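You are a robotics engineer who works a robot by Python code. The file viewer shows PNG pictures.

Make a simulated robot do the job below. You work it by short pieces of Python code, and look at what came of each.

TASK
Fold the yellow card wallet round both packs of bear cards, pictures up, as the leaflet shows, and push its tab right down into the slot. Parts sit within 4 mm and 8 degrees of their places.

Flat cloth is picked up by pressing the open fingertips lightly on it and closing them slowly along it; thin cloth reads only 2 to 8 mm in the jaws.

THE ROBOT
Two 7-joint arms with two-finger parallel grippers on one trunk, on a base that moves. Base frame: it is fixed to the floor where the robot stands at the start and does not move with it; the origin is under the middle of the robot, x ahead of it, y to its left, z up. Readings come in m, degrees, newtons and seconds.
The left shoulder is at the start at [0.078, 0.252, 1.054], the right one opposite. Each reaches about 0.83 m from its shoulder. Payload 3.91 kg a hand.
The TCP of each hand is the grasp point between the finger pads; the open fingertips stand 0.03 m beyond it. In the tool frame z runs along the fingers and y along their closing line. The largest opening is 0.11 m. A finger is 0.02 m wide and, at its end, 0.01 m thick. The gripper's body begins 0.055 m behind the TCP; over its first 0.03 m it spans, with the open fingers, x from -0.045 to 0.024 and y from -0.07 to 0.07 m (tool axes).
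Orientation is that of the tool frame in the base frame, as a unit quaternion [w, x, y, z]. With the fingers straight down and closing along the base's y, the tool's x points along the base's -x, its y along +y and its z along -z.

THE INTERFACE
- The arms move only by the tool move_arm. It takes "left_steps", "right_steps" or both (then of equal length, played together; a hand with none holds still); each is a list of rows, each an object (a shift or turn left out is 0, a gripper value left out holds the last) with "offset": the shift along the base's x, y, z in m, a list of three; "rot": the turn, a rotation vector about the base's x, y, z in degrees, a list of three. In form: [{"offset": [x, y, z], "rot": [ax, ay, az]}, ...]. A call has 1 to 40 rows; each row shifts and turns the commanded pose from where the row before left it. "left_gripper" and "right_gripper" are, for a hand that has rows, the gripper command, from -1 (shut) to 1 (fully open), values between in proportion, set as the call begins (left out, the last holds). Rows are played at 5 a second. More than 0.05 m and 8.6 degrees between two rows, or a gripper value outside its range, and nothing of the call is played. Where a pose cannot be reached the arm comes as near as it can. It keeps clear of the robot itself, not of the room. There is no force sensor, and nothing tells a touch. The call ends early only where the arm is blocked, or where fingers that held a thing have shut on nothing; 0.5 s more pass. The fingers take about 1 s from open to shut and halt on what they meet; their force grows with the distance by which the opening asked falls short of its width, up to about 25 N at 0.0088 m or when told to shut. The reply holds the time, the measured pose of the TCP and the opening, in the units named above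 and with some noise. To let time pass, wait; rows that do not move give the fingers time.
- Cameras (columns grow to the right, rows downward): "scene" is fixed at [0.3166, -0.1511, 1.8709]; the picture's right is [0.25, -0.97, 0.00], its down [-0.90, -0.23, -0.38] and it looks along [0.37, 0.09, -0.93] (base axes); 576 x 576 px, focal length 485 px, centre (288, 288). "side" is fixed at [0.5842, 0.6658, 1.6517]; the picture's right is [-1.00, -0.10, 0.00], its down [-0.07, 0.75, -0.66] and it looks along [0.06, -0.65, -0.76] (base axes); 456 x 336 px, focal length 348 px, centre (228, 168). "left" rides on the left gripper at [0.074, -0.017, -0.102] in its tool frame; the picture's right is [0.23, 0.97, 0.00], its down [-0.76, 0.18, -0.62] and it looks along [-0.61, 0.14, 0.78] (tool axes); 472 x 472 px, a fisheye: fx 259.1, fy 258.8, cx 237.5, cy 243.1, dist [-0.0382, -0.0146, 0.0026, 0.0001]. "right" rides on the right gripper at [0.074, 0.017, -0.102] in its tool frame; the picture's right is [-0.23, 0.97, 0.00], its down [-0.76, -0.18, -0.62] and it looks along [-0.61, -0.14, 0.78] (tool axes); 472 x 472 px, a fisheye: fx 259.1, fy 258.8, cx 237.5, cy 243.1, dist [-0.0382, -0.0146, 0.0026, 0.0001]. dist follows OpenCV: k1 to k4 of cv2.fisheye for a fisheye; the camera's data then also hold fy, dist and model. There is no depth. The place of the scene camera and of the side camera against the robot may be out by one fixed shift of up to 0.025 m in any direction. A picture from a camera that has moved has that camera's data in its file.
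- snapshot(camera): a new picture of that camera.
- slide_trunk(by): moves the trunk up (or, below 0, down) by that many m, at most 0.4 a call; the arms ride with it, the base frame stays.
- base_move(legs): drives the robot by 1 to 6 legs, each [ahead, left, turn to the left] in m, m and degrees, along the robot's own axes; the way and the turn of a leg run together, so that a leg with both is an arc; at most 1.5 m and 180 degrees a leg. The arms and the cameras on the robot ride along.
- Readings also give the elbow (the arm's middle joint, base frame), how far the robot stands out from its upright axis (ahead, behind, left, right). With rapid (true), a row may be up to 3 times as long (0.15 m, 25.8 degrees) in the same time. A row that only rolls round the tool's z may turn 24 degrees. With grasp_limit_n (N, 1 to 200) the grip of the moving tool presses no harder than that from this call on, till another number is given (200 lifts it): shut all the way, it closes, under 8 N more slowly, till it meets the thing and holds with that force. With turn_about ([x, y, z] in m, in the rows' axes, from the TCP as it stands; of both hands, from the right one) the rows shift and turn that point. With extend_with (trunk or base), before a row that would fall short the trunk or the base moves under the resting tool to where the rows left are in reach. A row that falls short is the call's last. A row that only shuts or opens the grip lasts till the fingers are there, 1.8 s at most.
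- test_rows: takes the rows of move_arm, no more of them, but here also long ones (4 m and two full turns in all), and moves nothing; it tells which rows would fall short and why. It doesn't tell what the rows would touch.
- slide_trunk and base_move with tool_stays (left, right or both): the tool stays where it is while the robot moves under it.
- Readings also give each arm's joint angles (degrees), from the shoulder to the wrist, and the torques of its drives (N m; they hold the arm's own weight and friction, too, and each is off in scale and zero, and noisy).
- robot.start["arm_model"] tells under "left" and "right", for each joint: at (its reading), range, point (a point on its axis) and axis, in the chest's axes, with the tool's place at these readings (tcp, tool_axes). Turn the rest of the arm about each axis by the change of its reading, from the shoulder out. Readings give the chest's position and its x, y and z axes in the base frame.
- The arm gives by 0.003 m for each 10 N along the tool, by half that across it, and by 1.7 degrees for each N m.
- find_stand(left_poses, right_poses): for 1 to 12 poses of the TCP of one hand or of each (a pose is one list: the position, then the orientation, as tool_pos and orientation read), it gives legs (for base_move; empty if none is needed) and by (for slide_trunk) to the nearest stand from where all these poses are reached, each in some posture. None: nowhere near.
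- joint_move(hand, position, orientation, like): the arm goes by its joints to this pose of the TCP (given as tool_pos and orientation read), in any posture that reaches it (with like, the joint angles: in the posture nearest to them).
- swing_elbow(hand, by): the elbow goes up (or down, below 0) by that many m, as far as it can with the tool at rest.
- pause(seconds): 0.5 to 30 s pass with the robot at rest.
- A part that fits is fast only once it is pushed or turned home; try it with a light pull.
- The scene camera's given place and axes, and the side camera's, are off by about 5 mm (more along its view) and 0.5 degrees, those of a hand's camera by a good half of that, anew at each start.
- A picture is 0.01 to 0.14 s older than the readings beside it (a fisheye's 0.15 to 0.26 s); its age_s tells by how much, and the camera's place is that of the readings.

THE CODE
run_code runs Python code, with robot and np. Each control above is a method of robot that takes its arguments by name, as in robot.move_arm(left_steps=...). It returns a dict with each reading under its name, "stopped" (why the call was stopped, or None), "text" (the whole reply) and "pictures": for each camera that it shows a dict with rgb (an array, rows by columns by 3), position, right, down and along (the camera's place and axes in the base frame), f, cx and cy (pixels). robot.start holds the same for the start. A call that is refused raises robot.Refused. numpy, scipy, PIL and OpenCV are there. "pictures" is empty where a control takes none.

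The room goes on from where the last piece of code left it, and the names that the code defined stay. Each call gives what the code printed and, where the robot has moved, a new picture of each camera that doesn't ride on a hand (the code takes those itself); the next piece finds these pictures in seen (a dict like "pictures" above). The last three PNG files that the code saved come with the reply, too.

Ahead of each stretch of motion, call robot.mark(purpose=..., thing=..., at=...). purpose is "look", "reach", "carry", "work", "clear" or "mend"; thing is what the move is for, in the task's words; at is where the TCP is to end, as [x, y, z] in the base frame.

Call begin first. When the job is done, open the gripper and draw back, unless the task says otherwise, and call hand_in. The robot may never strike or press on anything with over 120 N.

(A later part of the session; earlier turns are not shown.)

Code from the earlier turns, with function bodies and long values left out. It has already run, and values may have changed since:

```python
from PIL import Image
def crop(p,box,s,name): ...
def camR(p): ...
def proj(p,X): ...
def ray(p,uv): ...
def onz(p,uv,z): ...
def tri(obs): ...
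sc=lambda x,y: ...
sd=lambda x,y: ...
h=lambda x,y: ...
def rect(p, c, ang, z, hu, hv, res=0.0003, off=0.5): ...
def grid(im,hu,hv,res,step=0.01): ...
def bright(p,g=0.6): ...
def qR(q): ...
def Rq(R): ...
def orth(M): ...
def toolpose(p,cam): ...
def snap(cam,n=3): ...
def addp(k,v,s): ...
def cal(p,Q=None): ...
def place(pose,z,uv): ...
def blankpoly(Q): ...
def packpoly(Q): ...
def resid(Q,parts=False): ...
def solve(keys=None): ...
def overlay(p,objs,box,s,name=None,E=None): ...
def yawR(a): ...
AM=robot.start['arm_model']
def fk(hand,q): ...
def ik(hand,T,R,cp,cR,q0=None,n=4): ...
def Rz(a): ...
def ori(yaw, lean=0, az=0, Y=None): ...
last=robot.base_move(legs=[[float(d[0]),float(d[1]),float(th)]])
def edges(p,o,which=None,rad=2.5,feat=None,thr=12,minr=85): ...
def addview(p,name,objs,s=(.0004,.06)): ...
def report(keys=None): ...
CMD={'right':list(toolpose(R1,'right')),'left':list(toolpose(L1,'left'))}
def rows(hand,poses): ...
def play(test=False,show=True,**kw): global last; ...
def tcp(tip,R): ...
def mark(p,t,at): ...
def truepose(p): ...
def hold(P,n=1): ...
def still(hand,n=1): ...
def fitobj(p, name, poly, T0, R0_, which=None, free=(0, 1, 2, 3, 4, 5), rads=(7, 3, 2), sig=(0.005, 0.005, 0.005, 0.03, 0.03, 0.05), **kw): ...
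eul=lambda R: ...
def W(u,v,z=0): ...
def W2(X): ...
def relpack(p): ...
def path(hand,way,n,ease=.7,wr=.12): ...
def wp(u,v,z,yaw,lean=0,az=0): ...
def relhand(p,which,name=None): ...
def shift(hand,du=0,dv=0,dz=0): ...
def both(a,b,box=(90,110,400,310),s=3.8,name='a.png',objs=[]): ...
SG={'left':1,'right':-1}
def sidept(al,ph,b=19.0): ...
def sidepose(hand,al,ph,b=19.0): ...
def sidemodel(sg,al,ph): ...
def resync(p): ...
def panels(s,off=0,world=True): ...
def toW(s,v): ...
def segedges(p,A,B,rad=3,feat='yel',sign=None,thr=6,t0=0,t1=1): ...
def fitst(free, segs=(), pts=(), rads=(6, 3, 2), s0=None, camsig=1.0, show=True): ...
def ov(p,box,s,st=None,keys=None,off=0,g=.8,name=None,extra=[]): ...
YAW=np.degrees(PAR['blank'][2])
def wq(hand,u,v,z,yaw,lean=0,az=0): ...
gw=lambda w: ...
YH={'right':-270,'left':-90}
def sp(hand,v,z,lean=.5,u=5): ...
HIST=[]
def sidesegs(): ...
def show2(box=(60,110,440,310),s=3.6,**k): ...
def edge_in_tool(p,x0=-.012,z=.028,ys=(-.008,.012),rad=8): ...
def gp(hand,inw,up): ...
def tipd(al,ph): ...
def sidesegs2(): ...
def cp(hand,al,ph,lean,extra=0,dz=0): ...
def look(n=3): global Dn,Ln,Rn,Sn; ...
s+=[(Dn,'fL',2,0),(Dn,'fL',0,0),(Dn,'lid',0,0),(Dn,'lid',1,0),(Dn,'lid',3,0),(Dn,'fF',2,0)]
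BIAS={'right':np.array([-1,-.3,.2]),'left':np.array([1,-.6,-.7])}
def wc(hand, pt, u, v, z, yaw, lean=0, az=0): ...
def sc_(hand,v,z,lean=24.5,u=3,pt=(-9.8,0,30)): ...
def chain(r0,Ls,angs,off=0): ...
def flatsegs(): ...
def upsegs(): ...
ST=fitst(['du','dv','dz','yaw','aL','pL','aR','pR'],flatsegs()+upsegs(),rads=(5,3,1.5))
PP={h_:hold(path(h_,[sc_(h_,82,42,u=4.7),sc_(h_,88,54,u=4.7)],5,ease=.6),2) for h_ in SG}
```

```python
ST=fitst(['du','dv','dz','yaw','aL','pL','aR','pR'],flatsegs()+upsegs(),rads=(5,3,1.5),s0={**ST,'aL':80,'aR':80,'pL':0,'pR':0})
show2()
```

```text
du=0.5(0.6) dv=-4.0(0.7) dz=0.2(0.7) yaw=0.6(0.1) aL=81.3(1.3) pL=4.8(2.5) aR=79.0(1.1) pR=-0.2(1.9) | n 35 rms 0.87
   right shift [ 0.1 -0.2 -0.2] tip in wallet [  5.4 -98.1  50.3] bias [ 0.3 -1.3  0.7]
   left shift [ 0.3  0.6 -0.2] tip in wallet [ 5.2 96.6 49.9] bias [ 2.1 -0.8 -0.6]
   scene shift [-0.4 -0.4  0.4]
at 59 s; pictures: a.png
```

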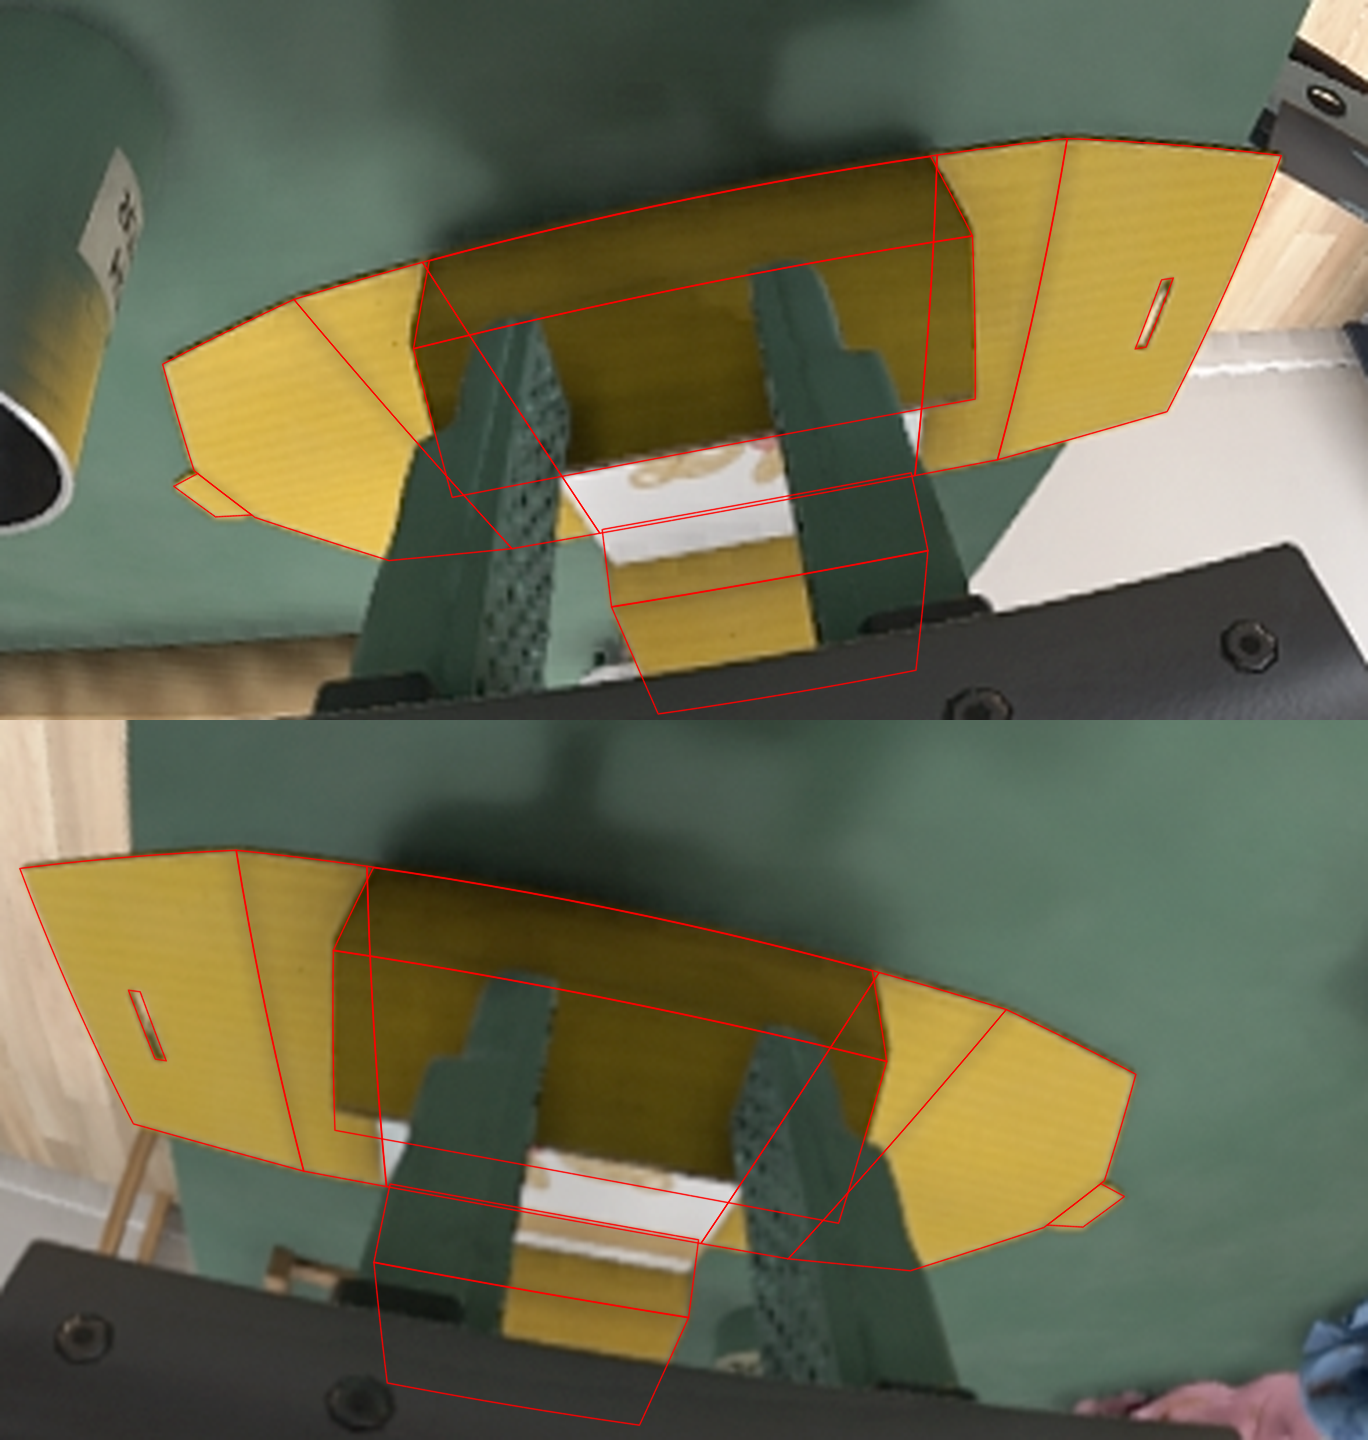

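```python
ST.update(dz=0)
BIAS={'right':np.array([0,-1,.5]),'left':np.array([1.8,-.5,-.7])}
pl=[(78,55),(64,54),(52.3,50.4),(40,42.6),(33.5,35.8),(33,30.5),(36,30),(38.5,30.2)]
PP={h_:hold(path(h_,[sc_(h_,v,z,u=4.7) for v,z in pl],18,ease=.6),2) for h_ in SG}
mark('work','side flaps of the card wallet',PP['right'][-1][0])
play(**PP); look(2)
ST.update(aL=92,aR=92,pL=104,pR=104)
show2(); ov(Sn,(90,175,270,325),6,name='b.png',keys=[])
```

```text
t 63.1 stopped None ["left joints allow a turn about the tool's z of: [160.0, -180.0]", "right joints allow a turn about the tool's z of: [20.0, -320.0]"]
  left cmd [0.7577 0.2734 0.8765] read [0.7579 0.2737 0.8752] w 0.032 q [114.2, 22.3, -81.6, 107.1, 86.3, -72.6, -5.2] tq [18.9, -0.22, 7.22, 0.83, 0.19, 0.14, 0.05]
  right cmd [0.7348 0.1564 0.8753] read [0.733  0.1561 0.8747] w 0.0321 q [123.6, 51.6, -92.5, 116.8, -78.6, 66.4, 151.2] tq [14.12, 0.29, 6.28, 0.09, -0.19, 0.04, -0.01]
at 63 s; pictures: scene, side, a.png, b.png
```

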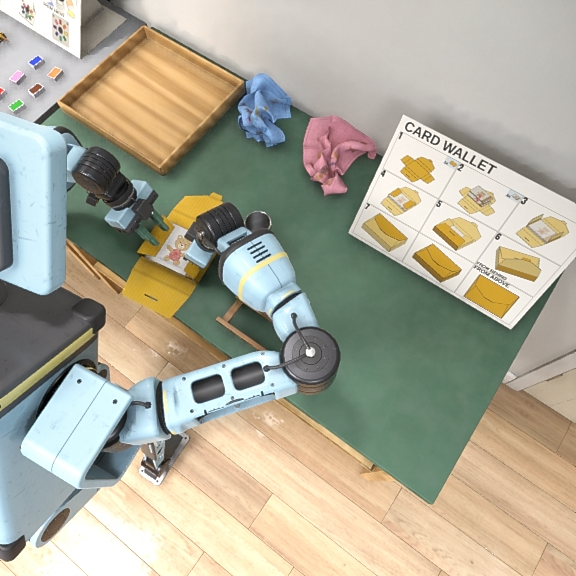

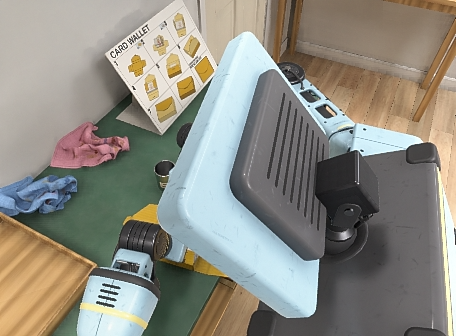

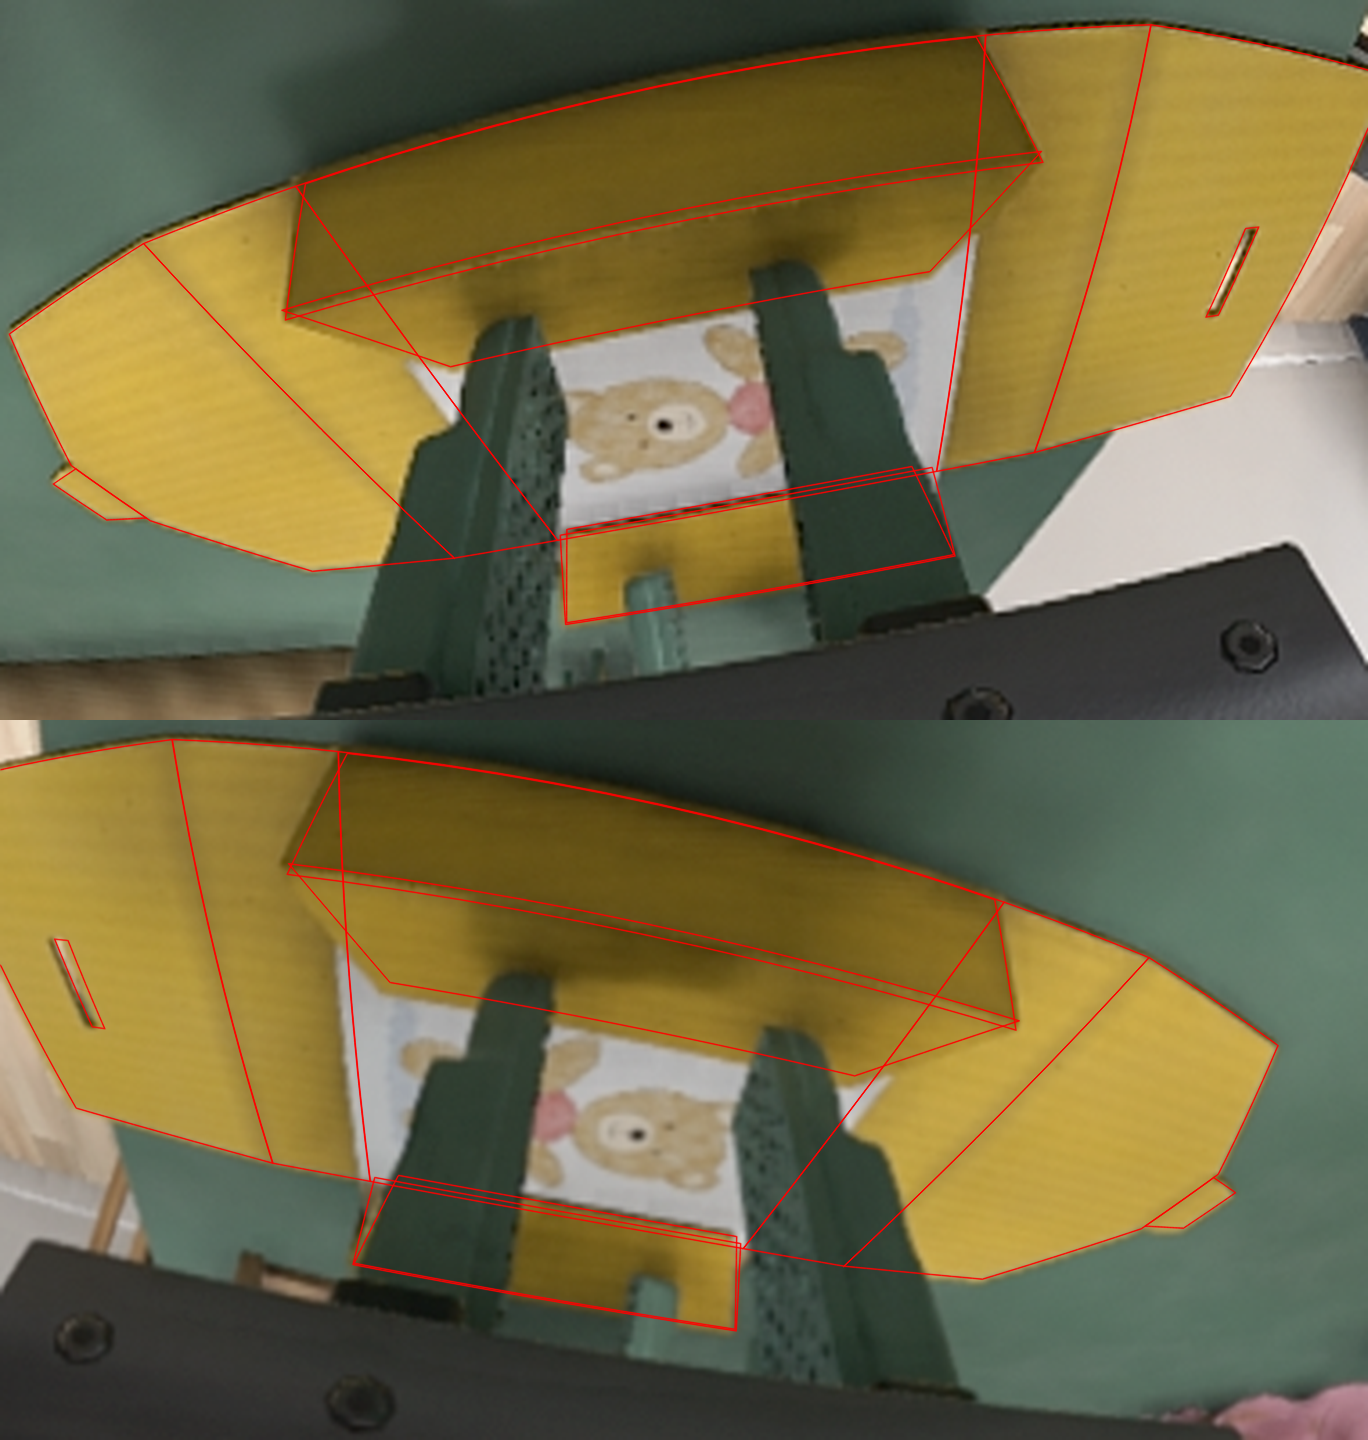

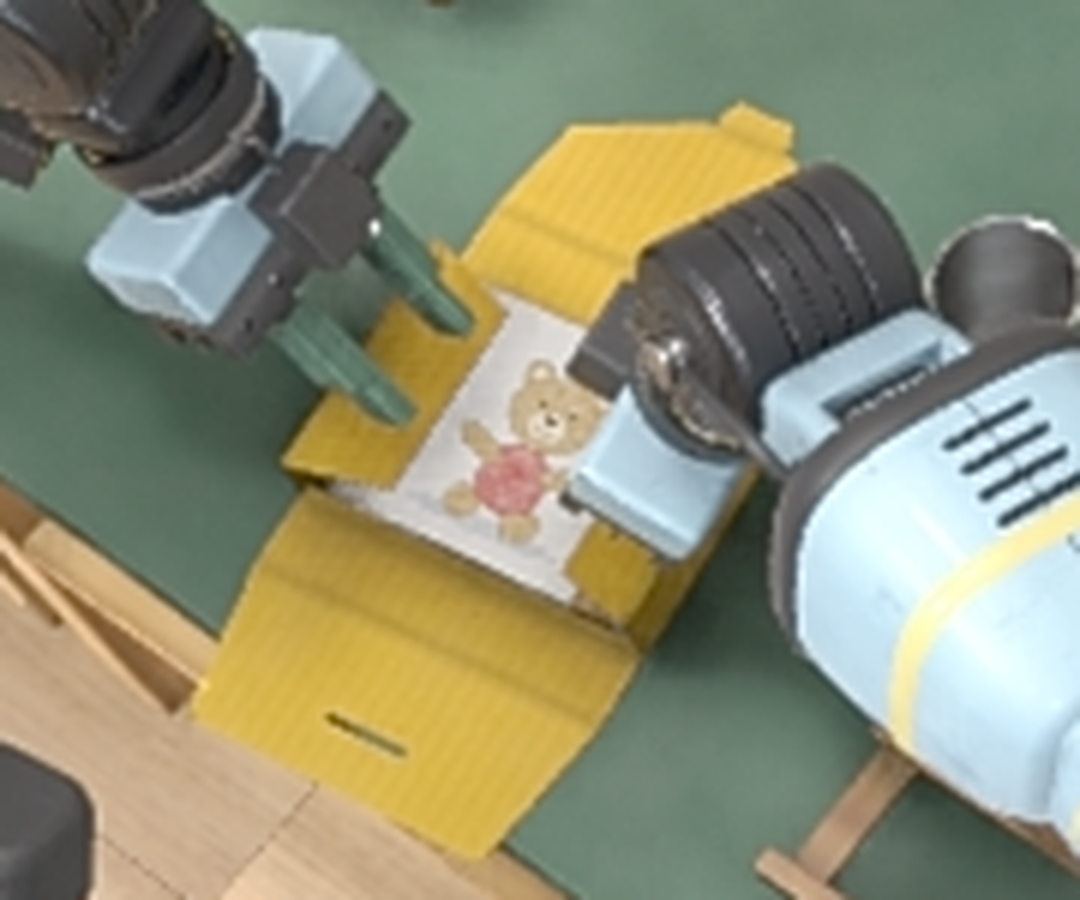

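```python
def downsegs(which='LR'):
    s=[]
    for p,k,o in((Rn,'R','L'),(Ln,'L','R')):
        s+=[(p,'w'+k,0,2),(p,'w'+k,2,2),(p,'f'+k,1,2,dict(t0=.1,t1=.9)),(p,'f'+o,3,2,dict(t0=.2,t1=.8)),(p,'f'+o,1,2,dict(t0=.2,t1=.8))]
    return s+[(Sn,'fL',1,2),(Sn,'fL',3,2)]
ST=fitst(['du','dv','yaw','aL','pL','aR','pR'],flatsegs()+downsegs(),rads=(3,2,1.5))
PL=hold(path('left',[sc_('left',43,45,u=4),sc_('left',50,66,u=-8),sc_('left',54,72,u=-30)],7),2)
mark('reach','slot flap of the card wallet',W(-.155,.045,.01))
play(left=PL); look(2)
show2(keys=[]); ov(Sn,(90,175,270,325),6,name='b.png',keys=[])
```

```text
du=0.1(0.7) dv=-3.9(0.7) yaw=0.4(0.0) aL=92.2(0.4) pL=103.4(0.4) aR=95.7(0.4) pR=102.4(0.4) | n 35 rms 0.51
   right shift [ 0.8 -0.3 -0.3] tip in wallet [  4.8 -46.8  26.4] bias [-0.5 -0.3  0.8]
   left shift [-0.5  0.7  0.8] tip in wallet [ 3.7 47.8 27.4] bias [ 0.5 -0.1  0.6]
   scene shift [-0.2 -0.3  0.2]
t 65.0 stopped None ["left joints allow a turn about the tool's z of: [170.0, -170.0]"]
  left cmd [0.7268 0.2959 0.9183] read [0.7275 0.297  0.9157] w 0.032 q [118.8, 25.4, -79.1, 115.7, 90.3, -75.2, 1.2] tq [18.86, -0.5, 8.14, -0.2, 0.09, 0.3, 0.01]
at 65 s; pictures: scene, side, a.png, b.png
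```

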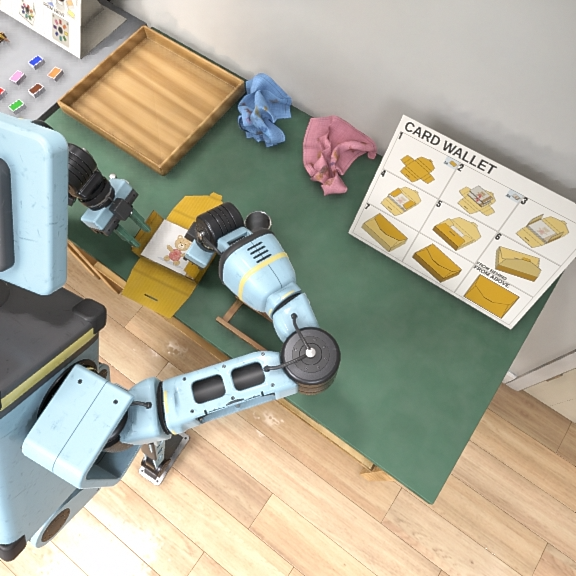

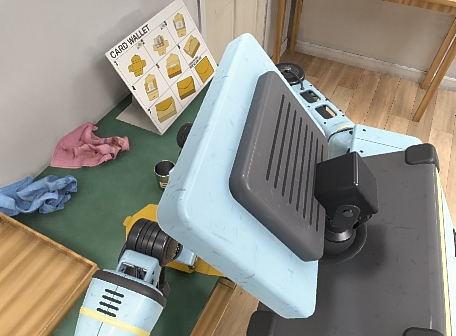

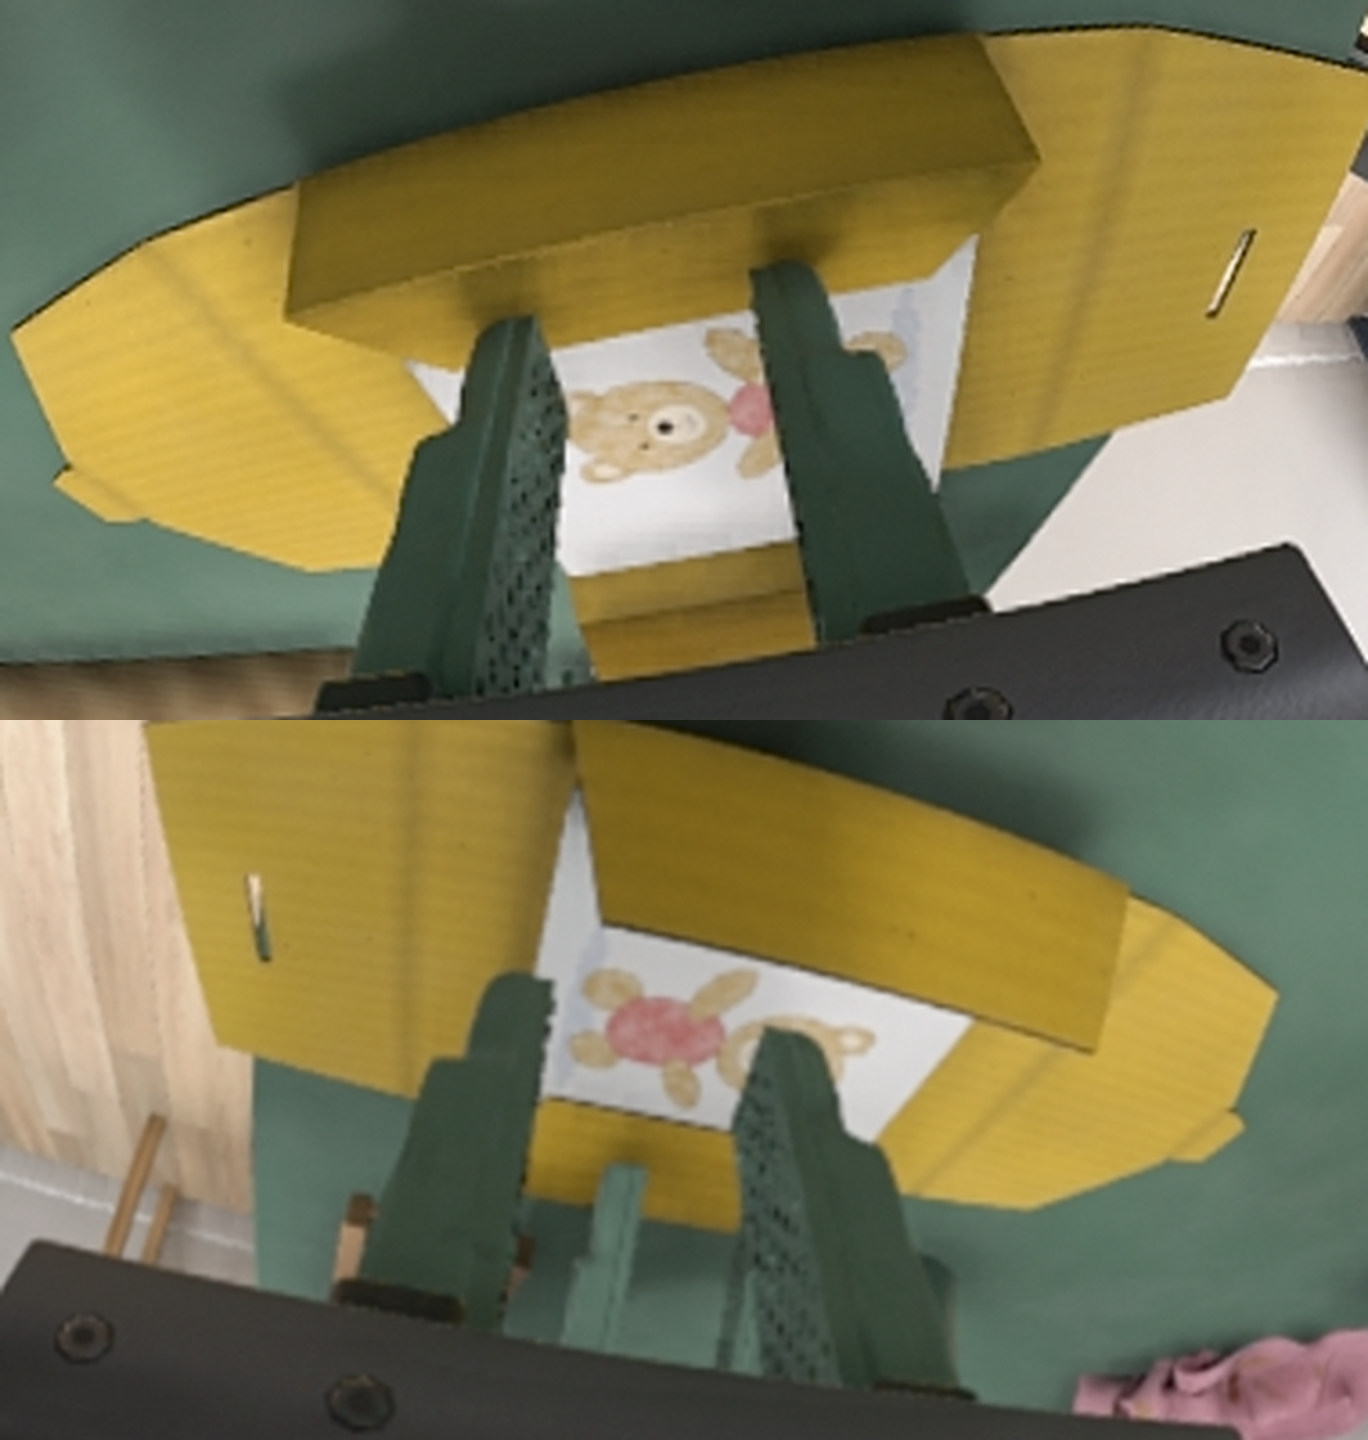

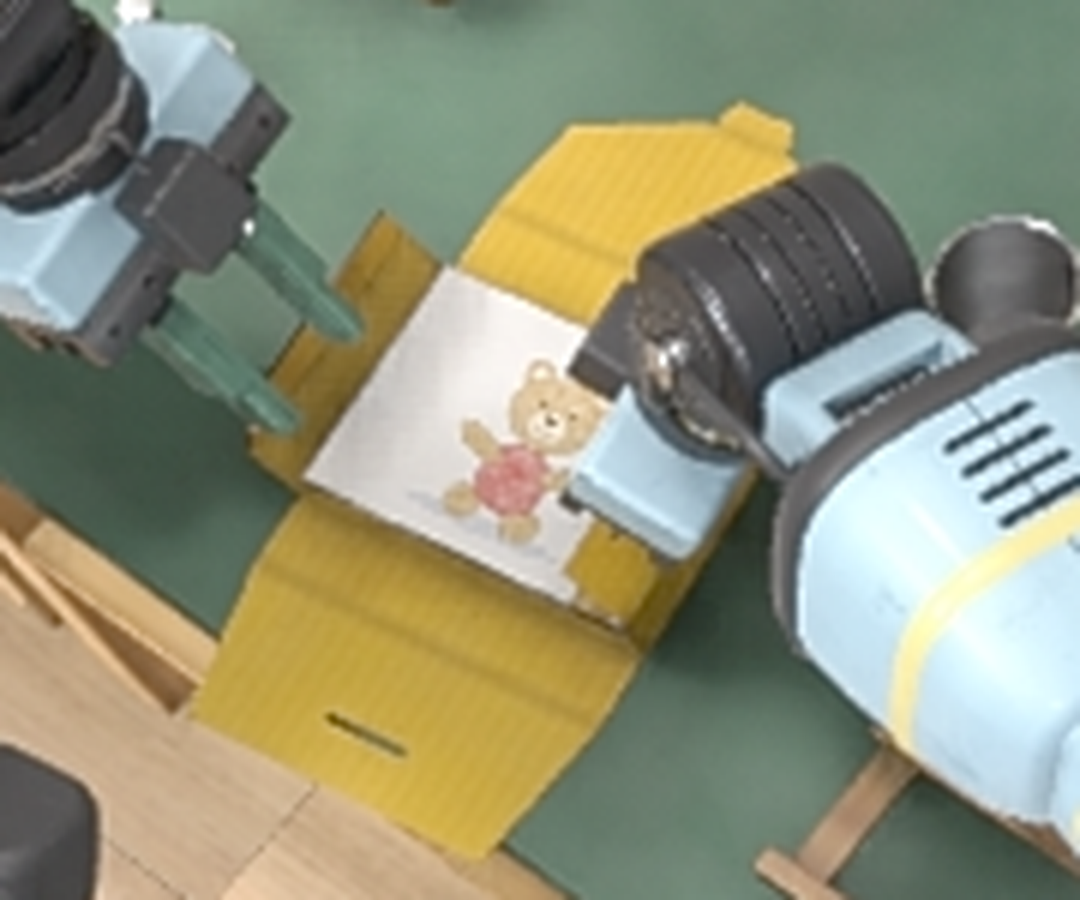

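```python
px2=lambda x,y:(60+x/3.6,110+(y%720)/3.6)
pS=lambda x,y:(90+x/6,175+y/6)
s1=fitst(['aL','pL'],pts=[(Ln,'fL',1,1,px2(602,924)),(Ln,'fL',2,1,px2(1095,1051)),(Ln,'fL',3,2,px2(1130,886)),(Rn,'fL',3,0,px2(582,624)),(Sn,'fL',2,1,pS(384,211)),(Sn,'fL',0,1,pS(247,455))],s0={**ST,'aL':60,'pL':60})
show2(st=s1)
```

```text
aL=54.2(2.0) pL=50.0(2.6) | n 0 rms 0.35
   left shift [ 0.  -0.1 -0.2] tip in wallet [-31.1  64.   68.3] bias [ 0.7  0.5 -0.3]
   right shift [-0.1 -0.  -0.1] tip in wallet [  5.8 -47.4  26.3] bias [ 0.5 -0.9  0.6]
   scene shift [-0.1 -0.3 -0.2]
at 65 s; pictures: a.png
```

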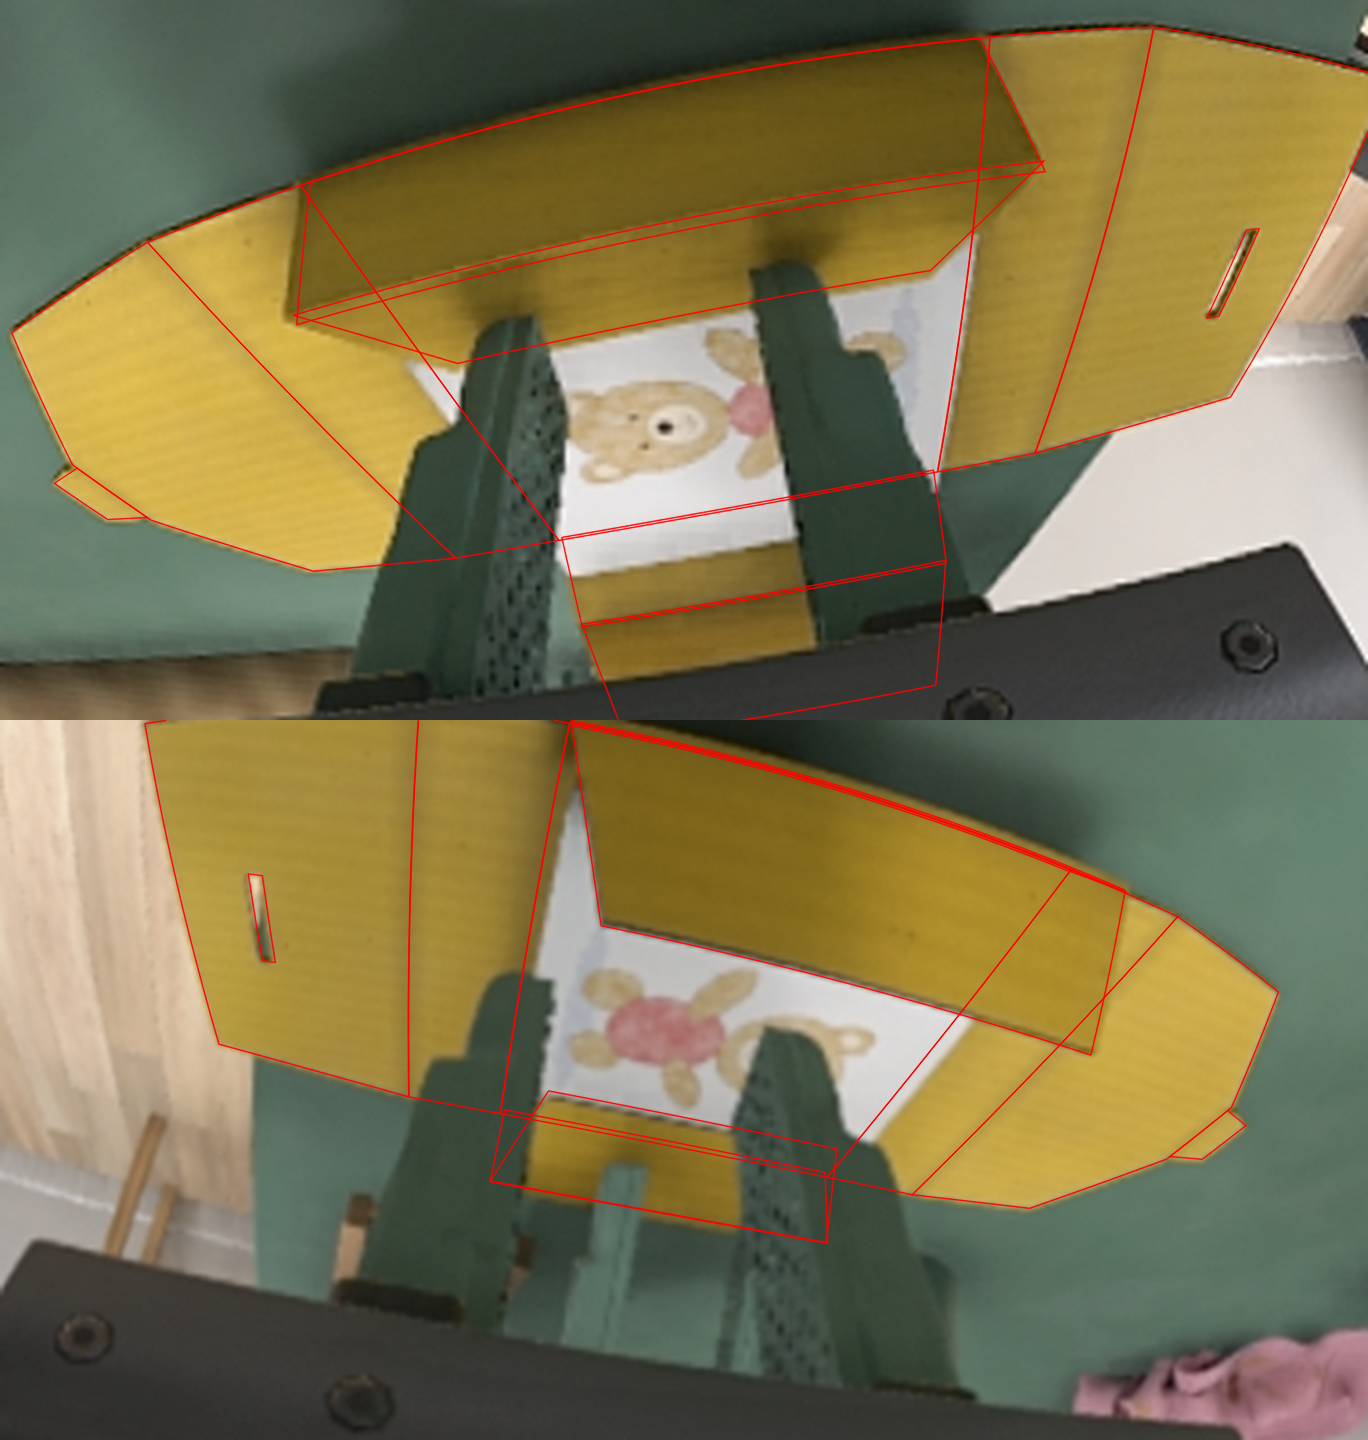

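```python
ST=s1
BIAS={'right':np.array([0,-.6,.7]),'left':np.array([.7,0,0.])}
OC=(9.8,0,30); TIP=(0,0,30)
def lo(u,v,z,lean,az=90,yaw=-90,pt=OC): return wc('left',pt,u,v,z,yaw,lean,az)
PL=path('left',[lo(-25,90,71,27),lo(-20,110,63,31),lo(-20,111,46,35),lo(-20,103,40,38),lo(-20,88,41,42),lo(-20,72,41,46),lo(-20,60,35,50),lo(-20,54.5,23.5,52)],16,ease=.5,wr=.05)
play(test=True,left=PL)
cpos=np.array(last['chest position']); cR=np.array(last['chest axes']).T
print('chest',W2(cpos),'shoulders',[W2(cpos+cR@np.array(AM[h_]['point'][1])) for h_ in SG])
for nm,h_,P in [('refold','left',PL[-1]),('front under','left',lo(-141,52,-22,45)),('front under2','left',lo(-141,52,-22,35)),('front up','left',lo(-90,40,60,35)),('front hold','left',lo(-25,50,30,35)),
   ('tab','right',wc('right',TIP,165,0,-1,-270)),('tab lean','right',wc('right',TIP,165,0,5,-270,15,0))]:
    print(nm,*ik(h_,*P,cpos,cR,q0=last[h_+'_joint angles'],n=1))
```

```text
left_steps 16 max 0.01179615499930085 3.4674208824301735
every row is in reach
chest [-0.3937  0.0916  0.2422] shoulders [array([-0.3736,  0.3433,  0.2313]), array([-0.3803, -0.1606,  0.2314])]
refold [ 92.  34. -66. 119.  81. -55. -14.] 0.0 [0.739  0.7341 0.9137]
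front under [ 90.  33. -79. 138.  58. -60.  11.] 0.0 [0.7326 0.73   0.8986]
front under2 [101.  27. -85. 135.  62. -66.  18.] 0.0 [0.7626 0.6907 0.9431]
front up [114.  25. -79. 127.  81. -67.  13.] 0.0 [0.7811 0.677  1.0114]
front hold [109.  27. -78. 116.  83. -65.  -2.] 0.0 [0.7754 0.6884 0.9873]
tab [ 127.   14. -100.   67.  -83.   83.  140.] 0.0 [0.6445 0.0158 1.0724]
tab lean [ 127.    3. -106.   39.  -67.   96.  124.] 0.0 [0.6645 0.0814 1.0683]
at 65 s; pictures: scene, side
```

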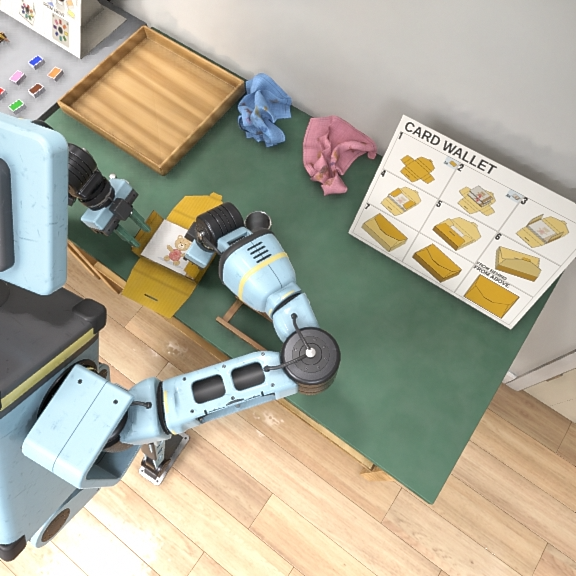

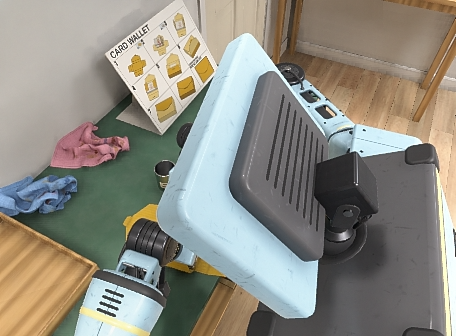

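```python
mark('mend','left side flap of the card wallet',PL[-1][0])
play(left=hold(PL,1),left_gripper=-1); look(2)
ST.update(aL=96,pL=96)
show2(box=(0,40,472,320),s=2.8); ov(Sn,(90,175,270,325),6,name='b.png',keys=[])
```

```text
t 68.6 stopped None ["left joints allow a turn about the tool's z of: [160.0, -190.0]"]
  left cmd [0.7368 0.2899 0.8721] read [0.7369 0.2911 0.8702] w 0.0 q [99.0, 36.2, -75.0, 118.6, 84.7, -48.0, -13.9] tq [16.58, 0.2, 7.32, 1.95, 0.15, 0.48, 0.01]
at 69 s; pictures: scene, side, a.png, b.png
```

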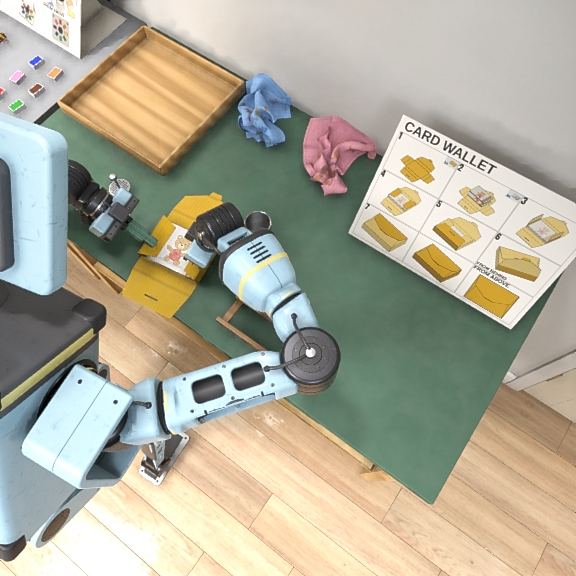

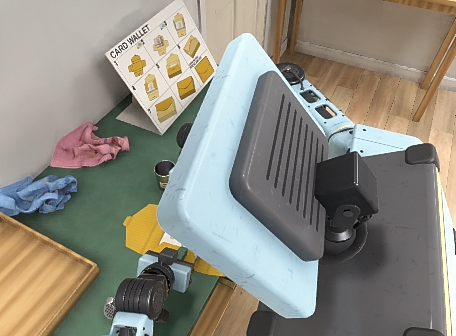

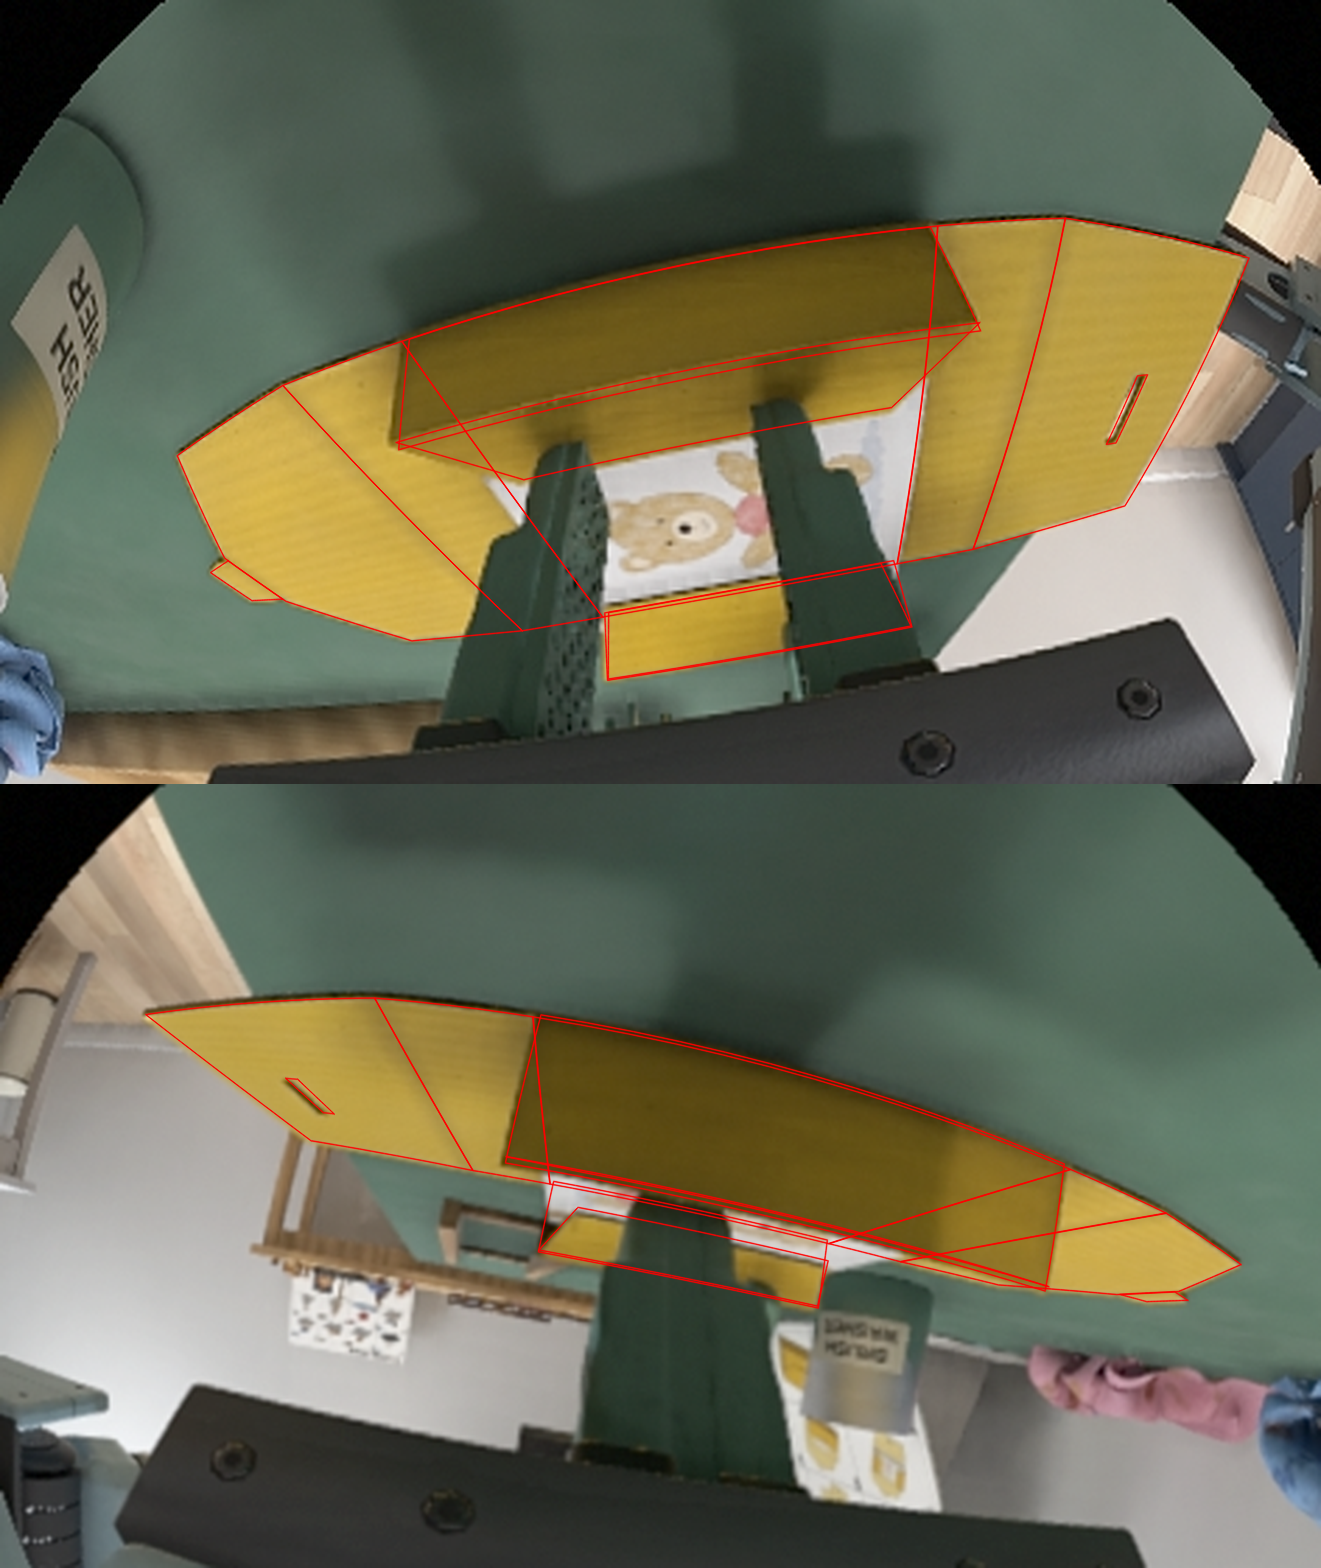

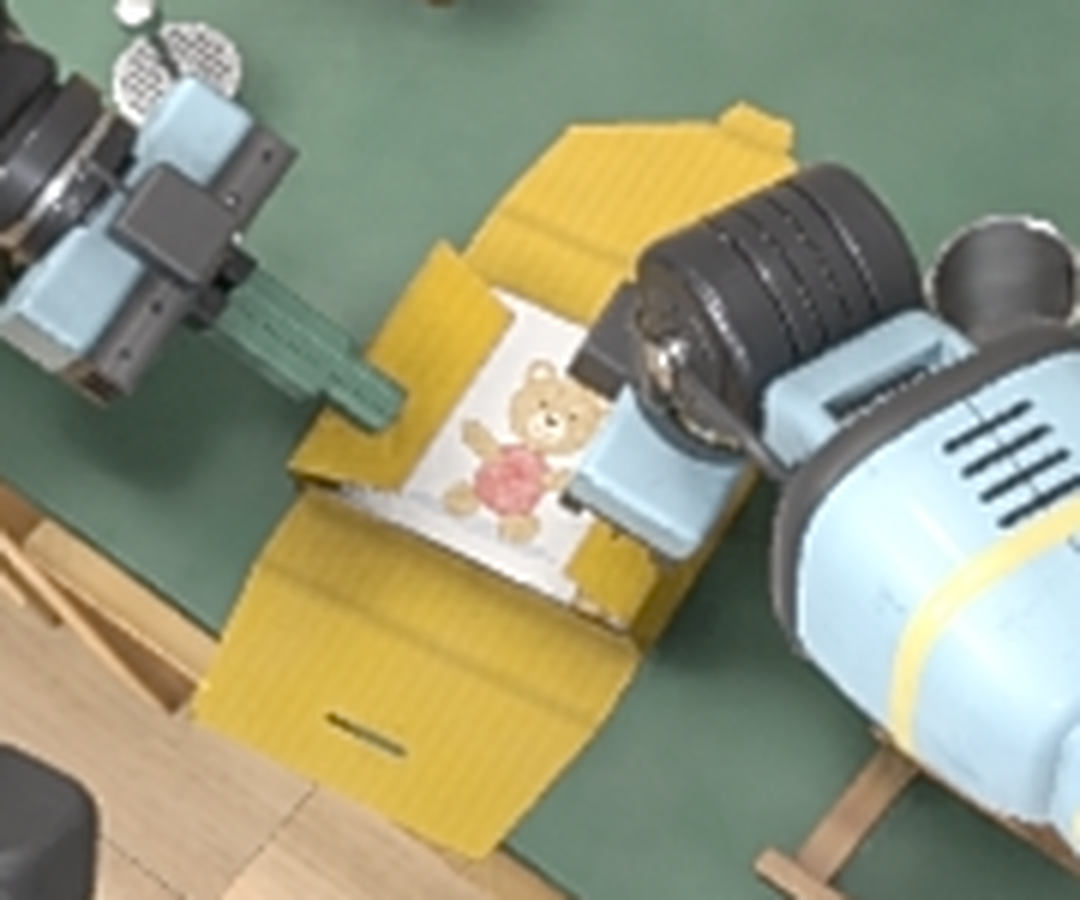

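```python
def ro(u,v,z,yaw,lean=0,az=-90,pt=TIP): return wc('right',pt,u,v,z,yaw,lean,az)
BIAS['right']=np.array([0,0,.3])
way=[ro(7,-55,46,-268,22),ro(10,-57,74,-255,17),ro(18,-55,80,-228,9),ro(27,-54,78,-198,2),ro(30,-54,66,-181),ro(30,-53,47,-180),ro(30,-40,45,-180),ro(30,-24,44,-180),ro(31,-10,40,-180),ro(32,-2,32,-180),ro(32,0,22.5,-180)]
PR=hold(path('right',way,30,ease=.55,wr=.06),2)
play(test=True,right=PR)
k=8; print(np.round(W2(PR[k-1][0]+PR[k-1][1][:,2]*.03)*1000))
```

```text
right_steps 32 max 0.013285765495904682 10.011591099194868
every row is in reach
[  8. -60.  63.]
at 69 s; pictures: scene, side
```

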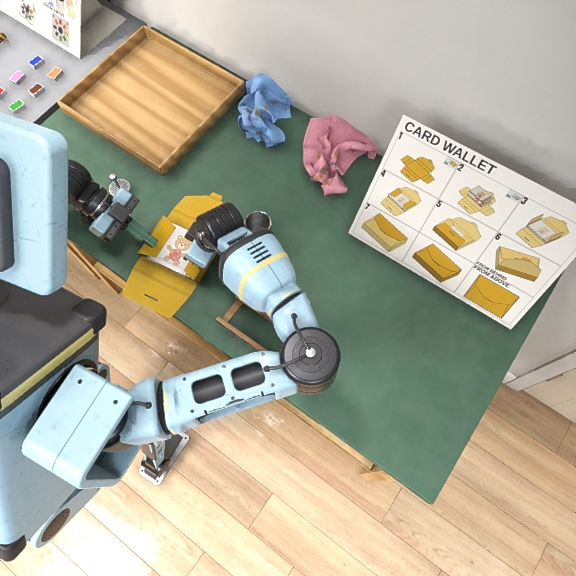

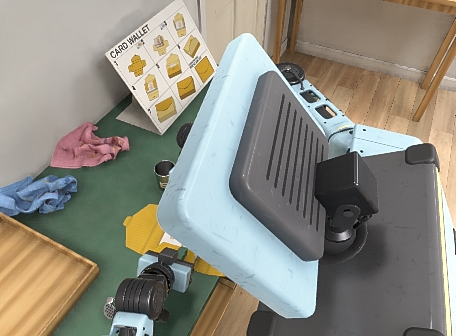

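```python
def auto(hand,way,n,**k):
    while True:
        P=path(hand,way,n,**k); r=rows(hand,P)
        if max(np.linalg.norm(x['rot']) for x in r)<8.4 and max(np.linalg.norm(x['offset']) for x in r)<.045: return P
        n+=1
mark('work','side flaps of the card wallet',way[-1][0])
play(right=auto('right',way[:2],4,ease=.3))
P_=auto('right',way[2:],22,ease=.45,wr=.09); print(len(P_))
play(right=hold(P_,2),right_gripper=gw(98)); look(2)
show2(box=(0,40,472,320),s=2.8); ov(Sn,(90,175,270,325),6,name='b.png',keys=[])
```

```text
t 70.0 stopped None ["right joints allow a turn about the tool's z of: [30.0, -310.0]"]
  right cmd [0.7379 0.1487 0.9248] read [0.738  0.148  0.9254] w 0.0321 q [131.3, 48.4, -90.9, 115.0, -75.6, 77.2, 139.8] tq [16.49, -0.76, 6.88, -0.14, -0.07, -0.31, 0.05]
22
t 74.8 stopped None ["right joints allow a turn about the tool's z of: [100.0, -240.0]"]
  right cmd [0.7732 0.2084 0.8746] read [0.7741 0.2066 0.8734] w 0.098 q [128.0, 27.7, -94.5, 104.2, -86.1, 87.0, 74.9] tq [16.61, -1.35, 6.27, -0.16, -0.25, -0.19, 0.13]
at 75 s; pictures: scene, side, a.png, b.png
```

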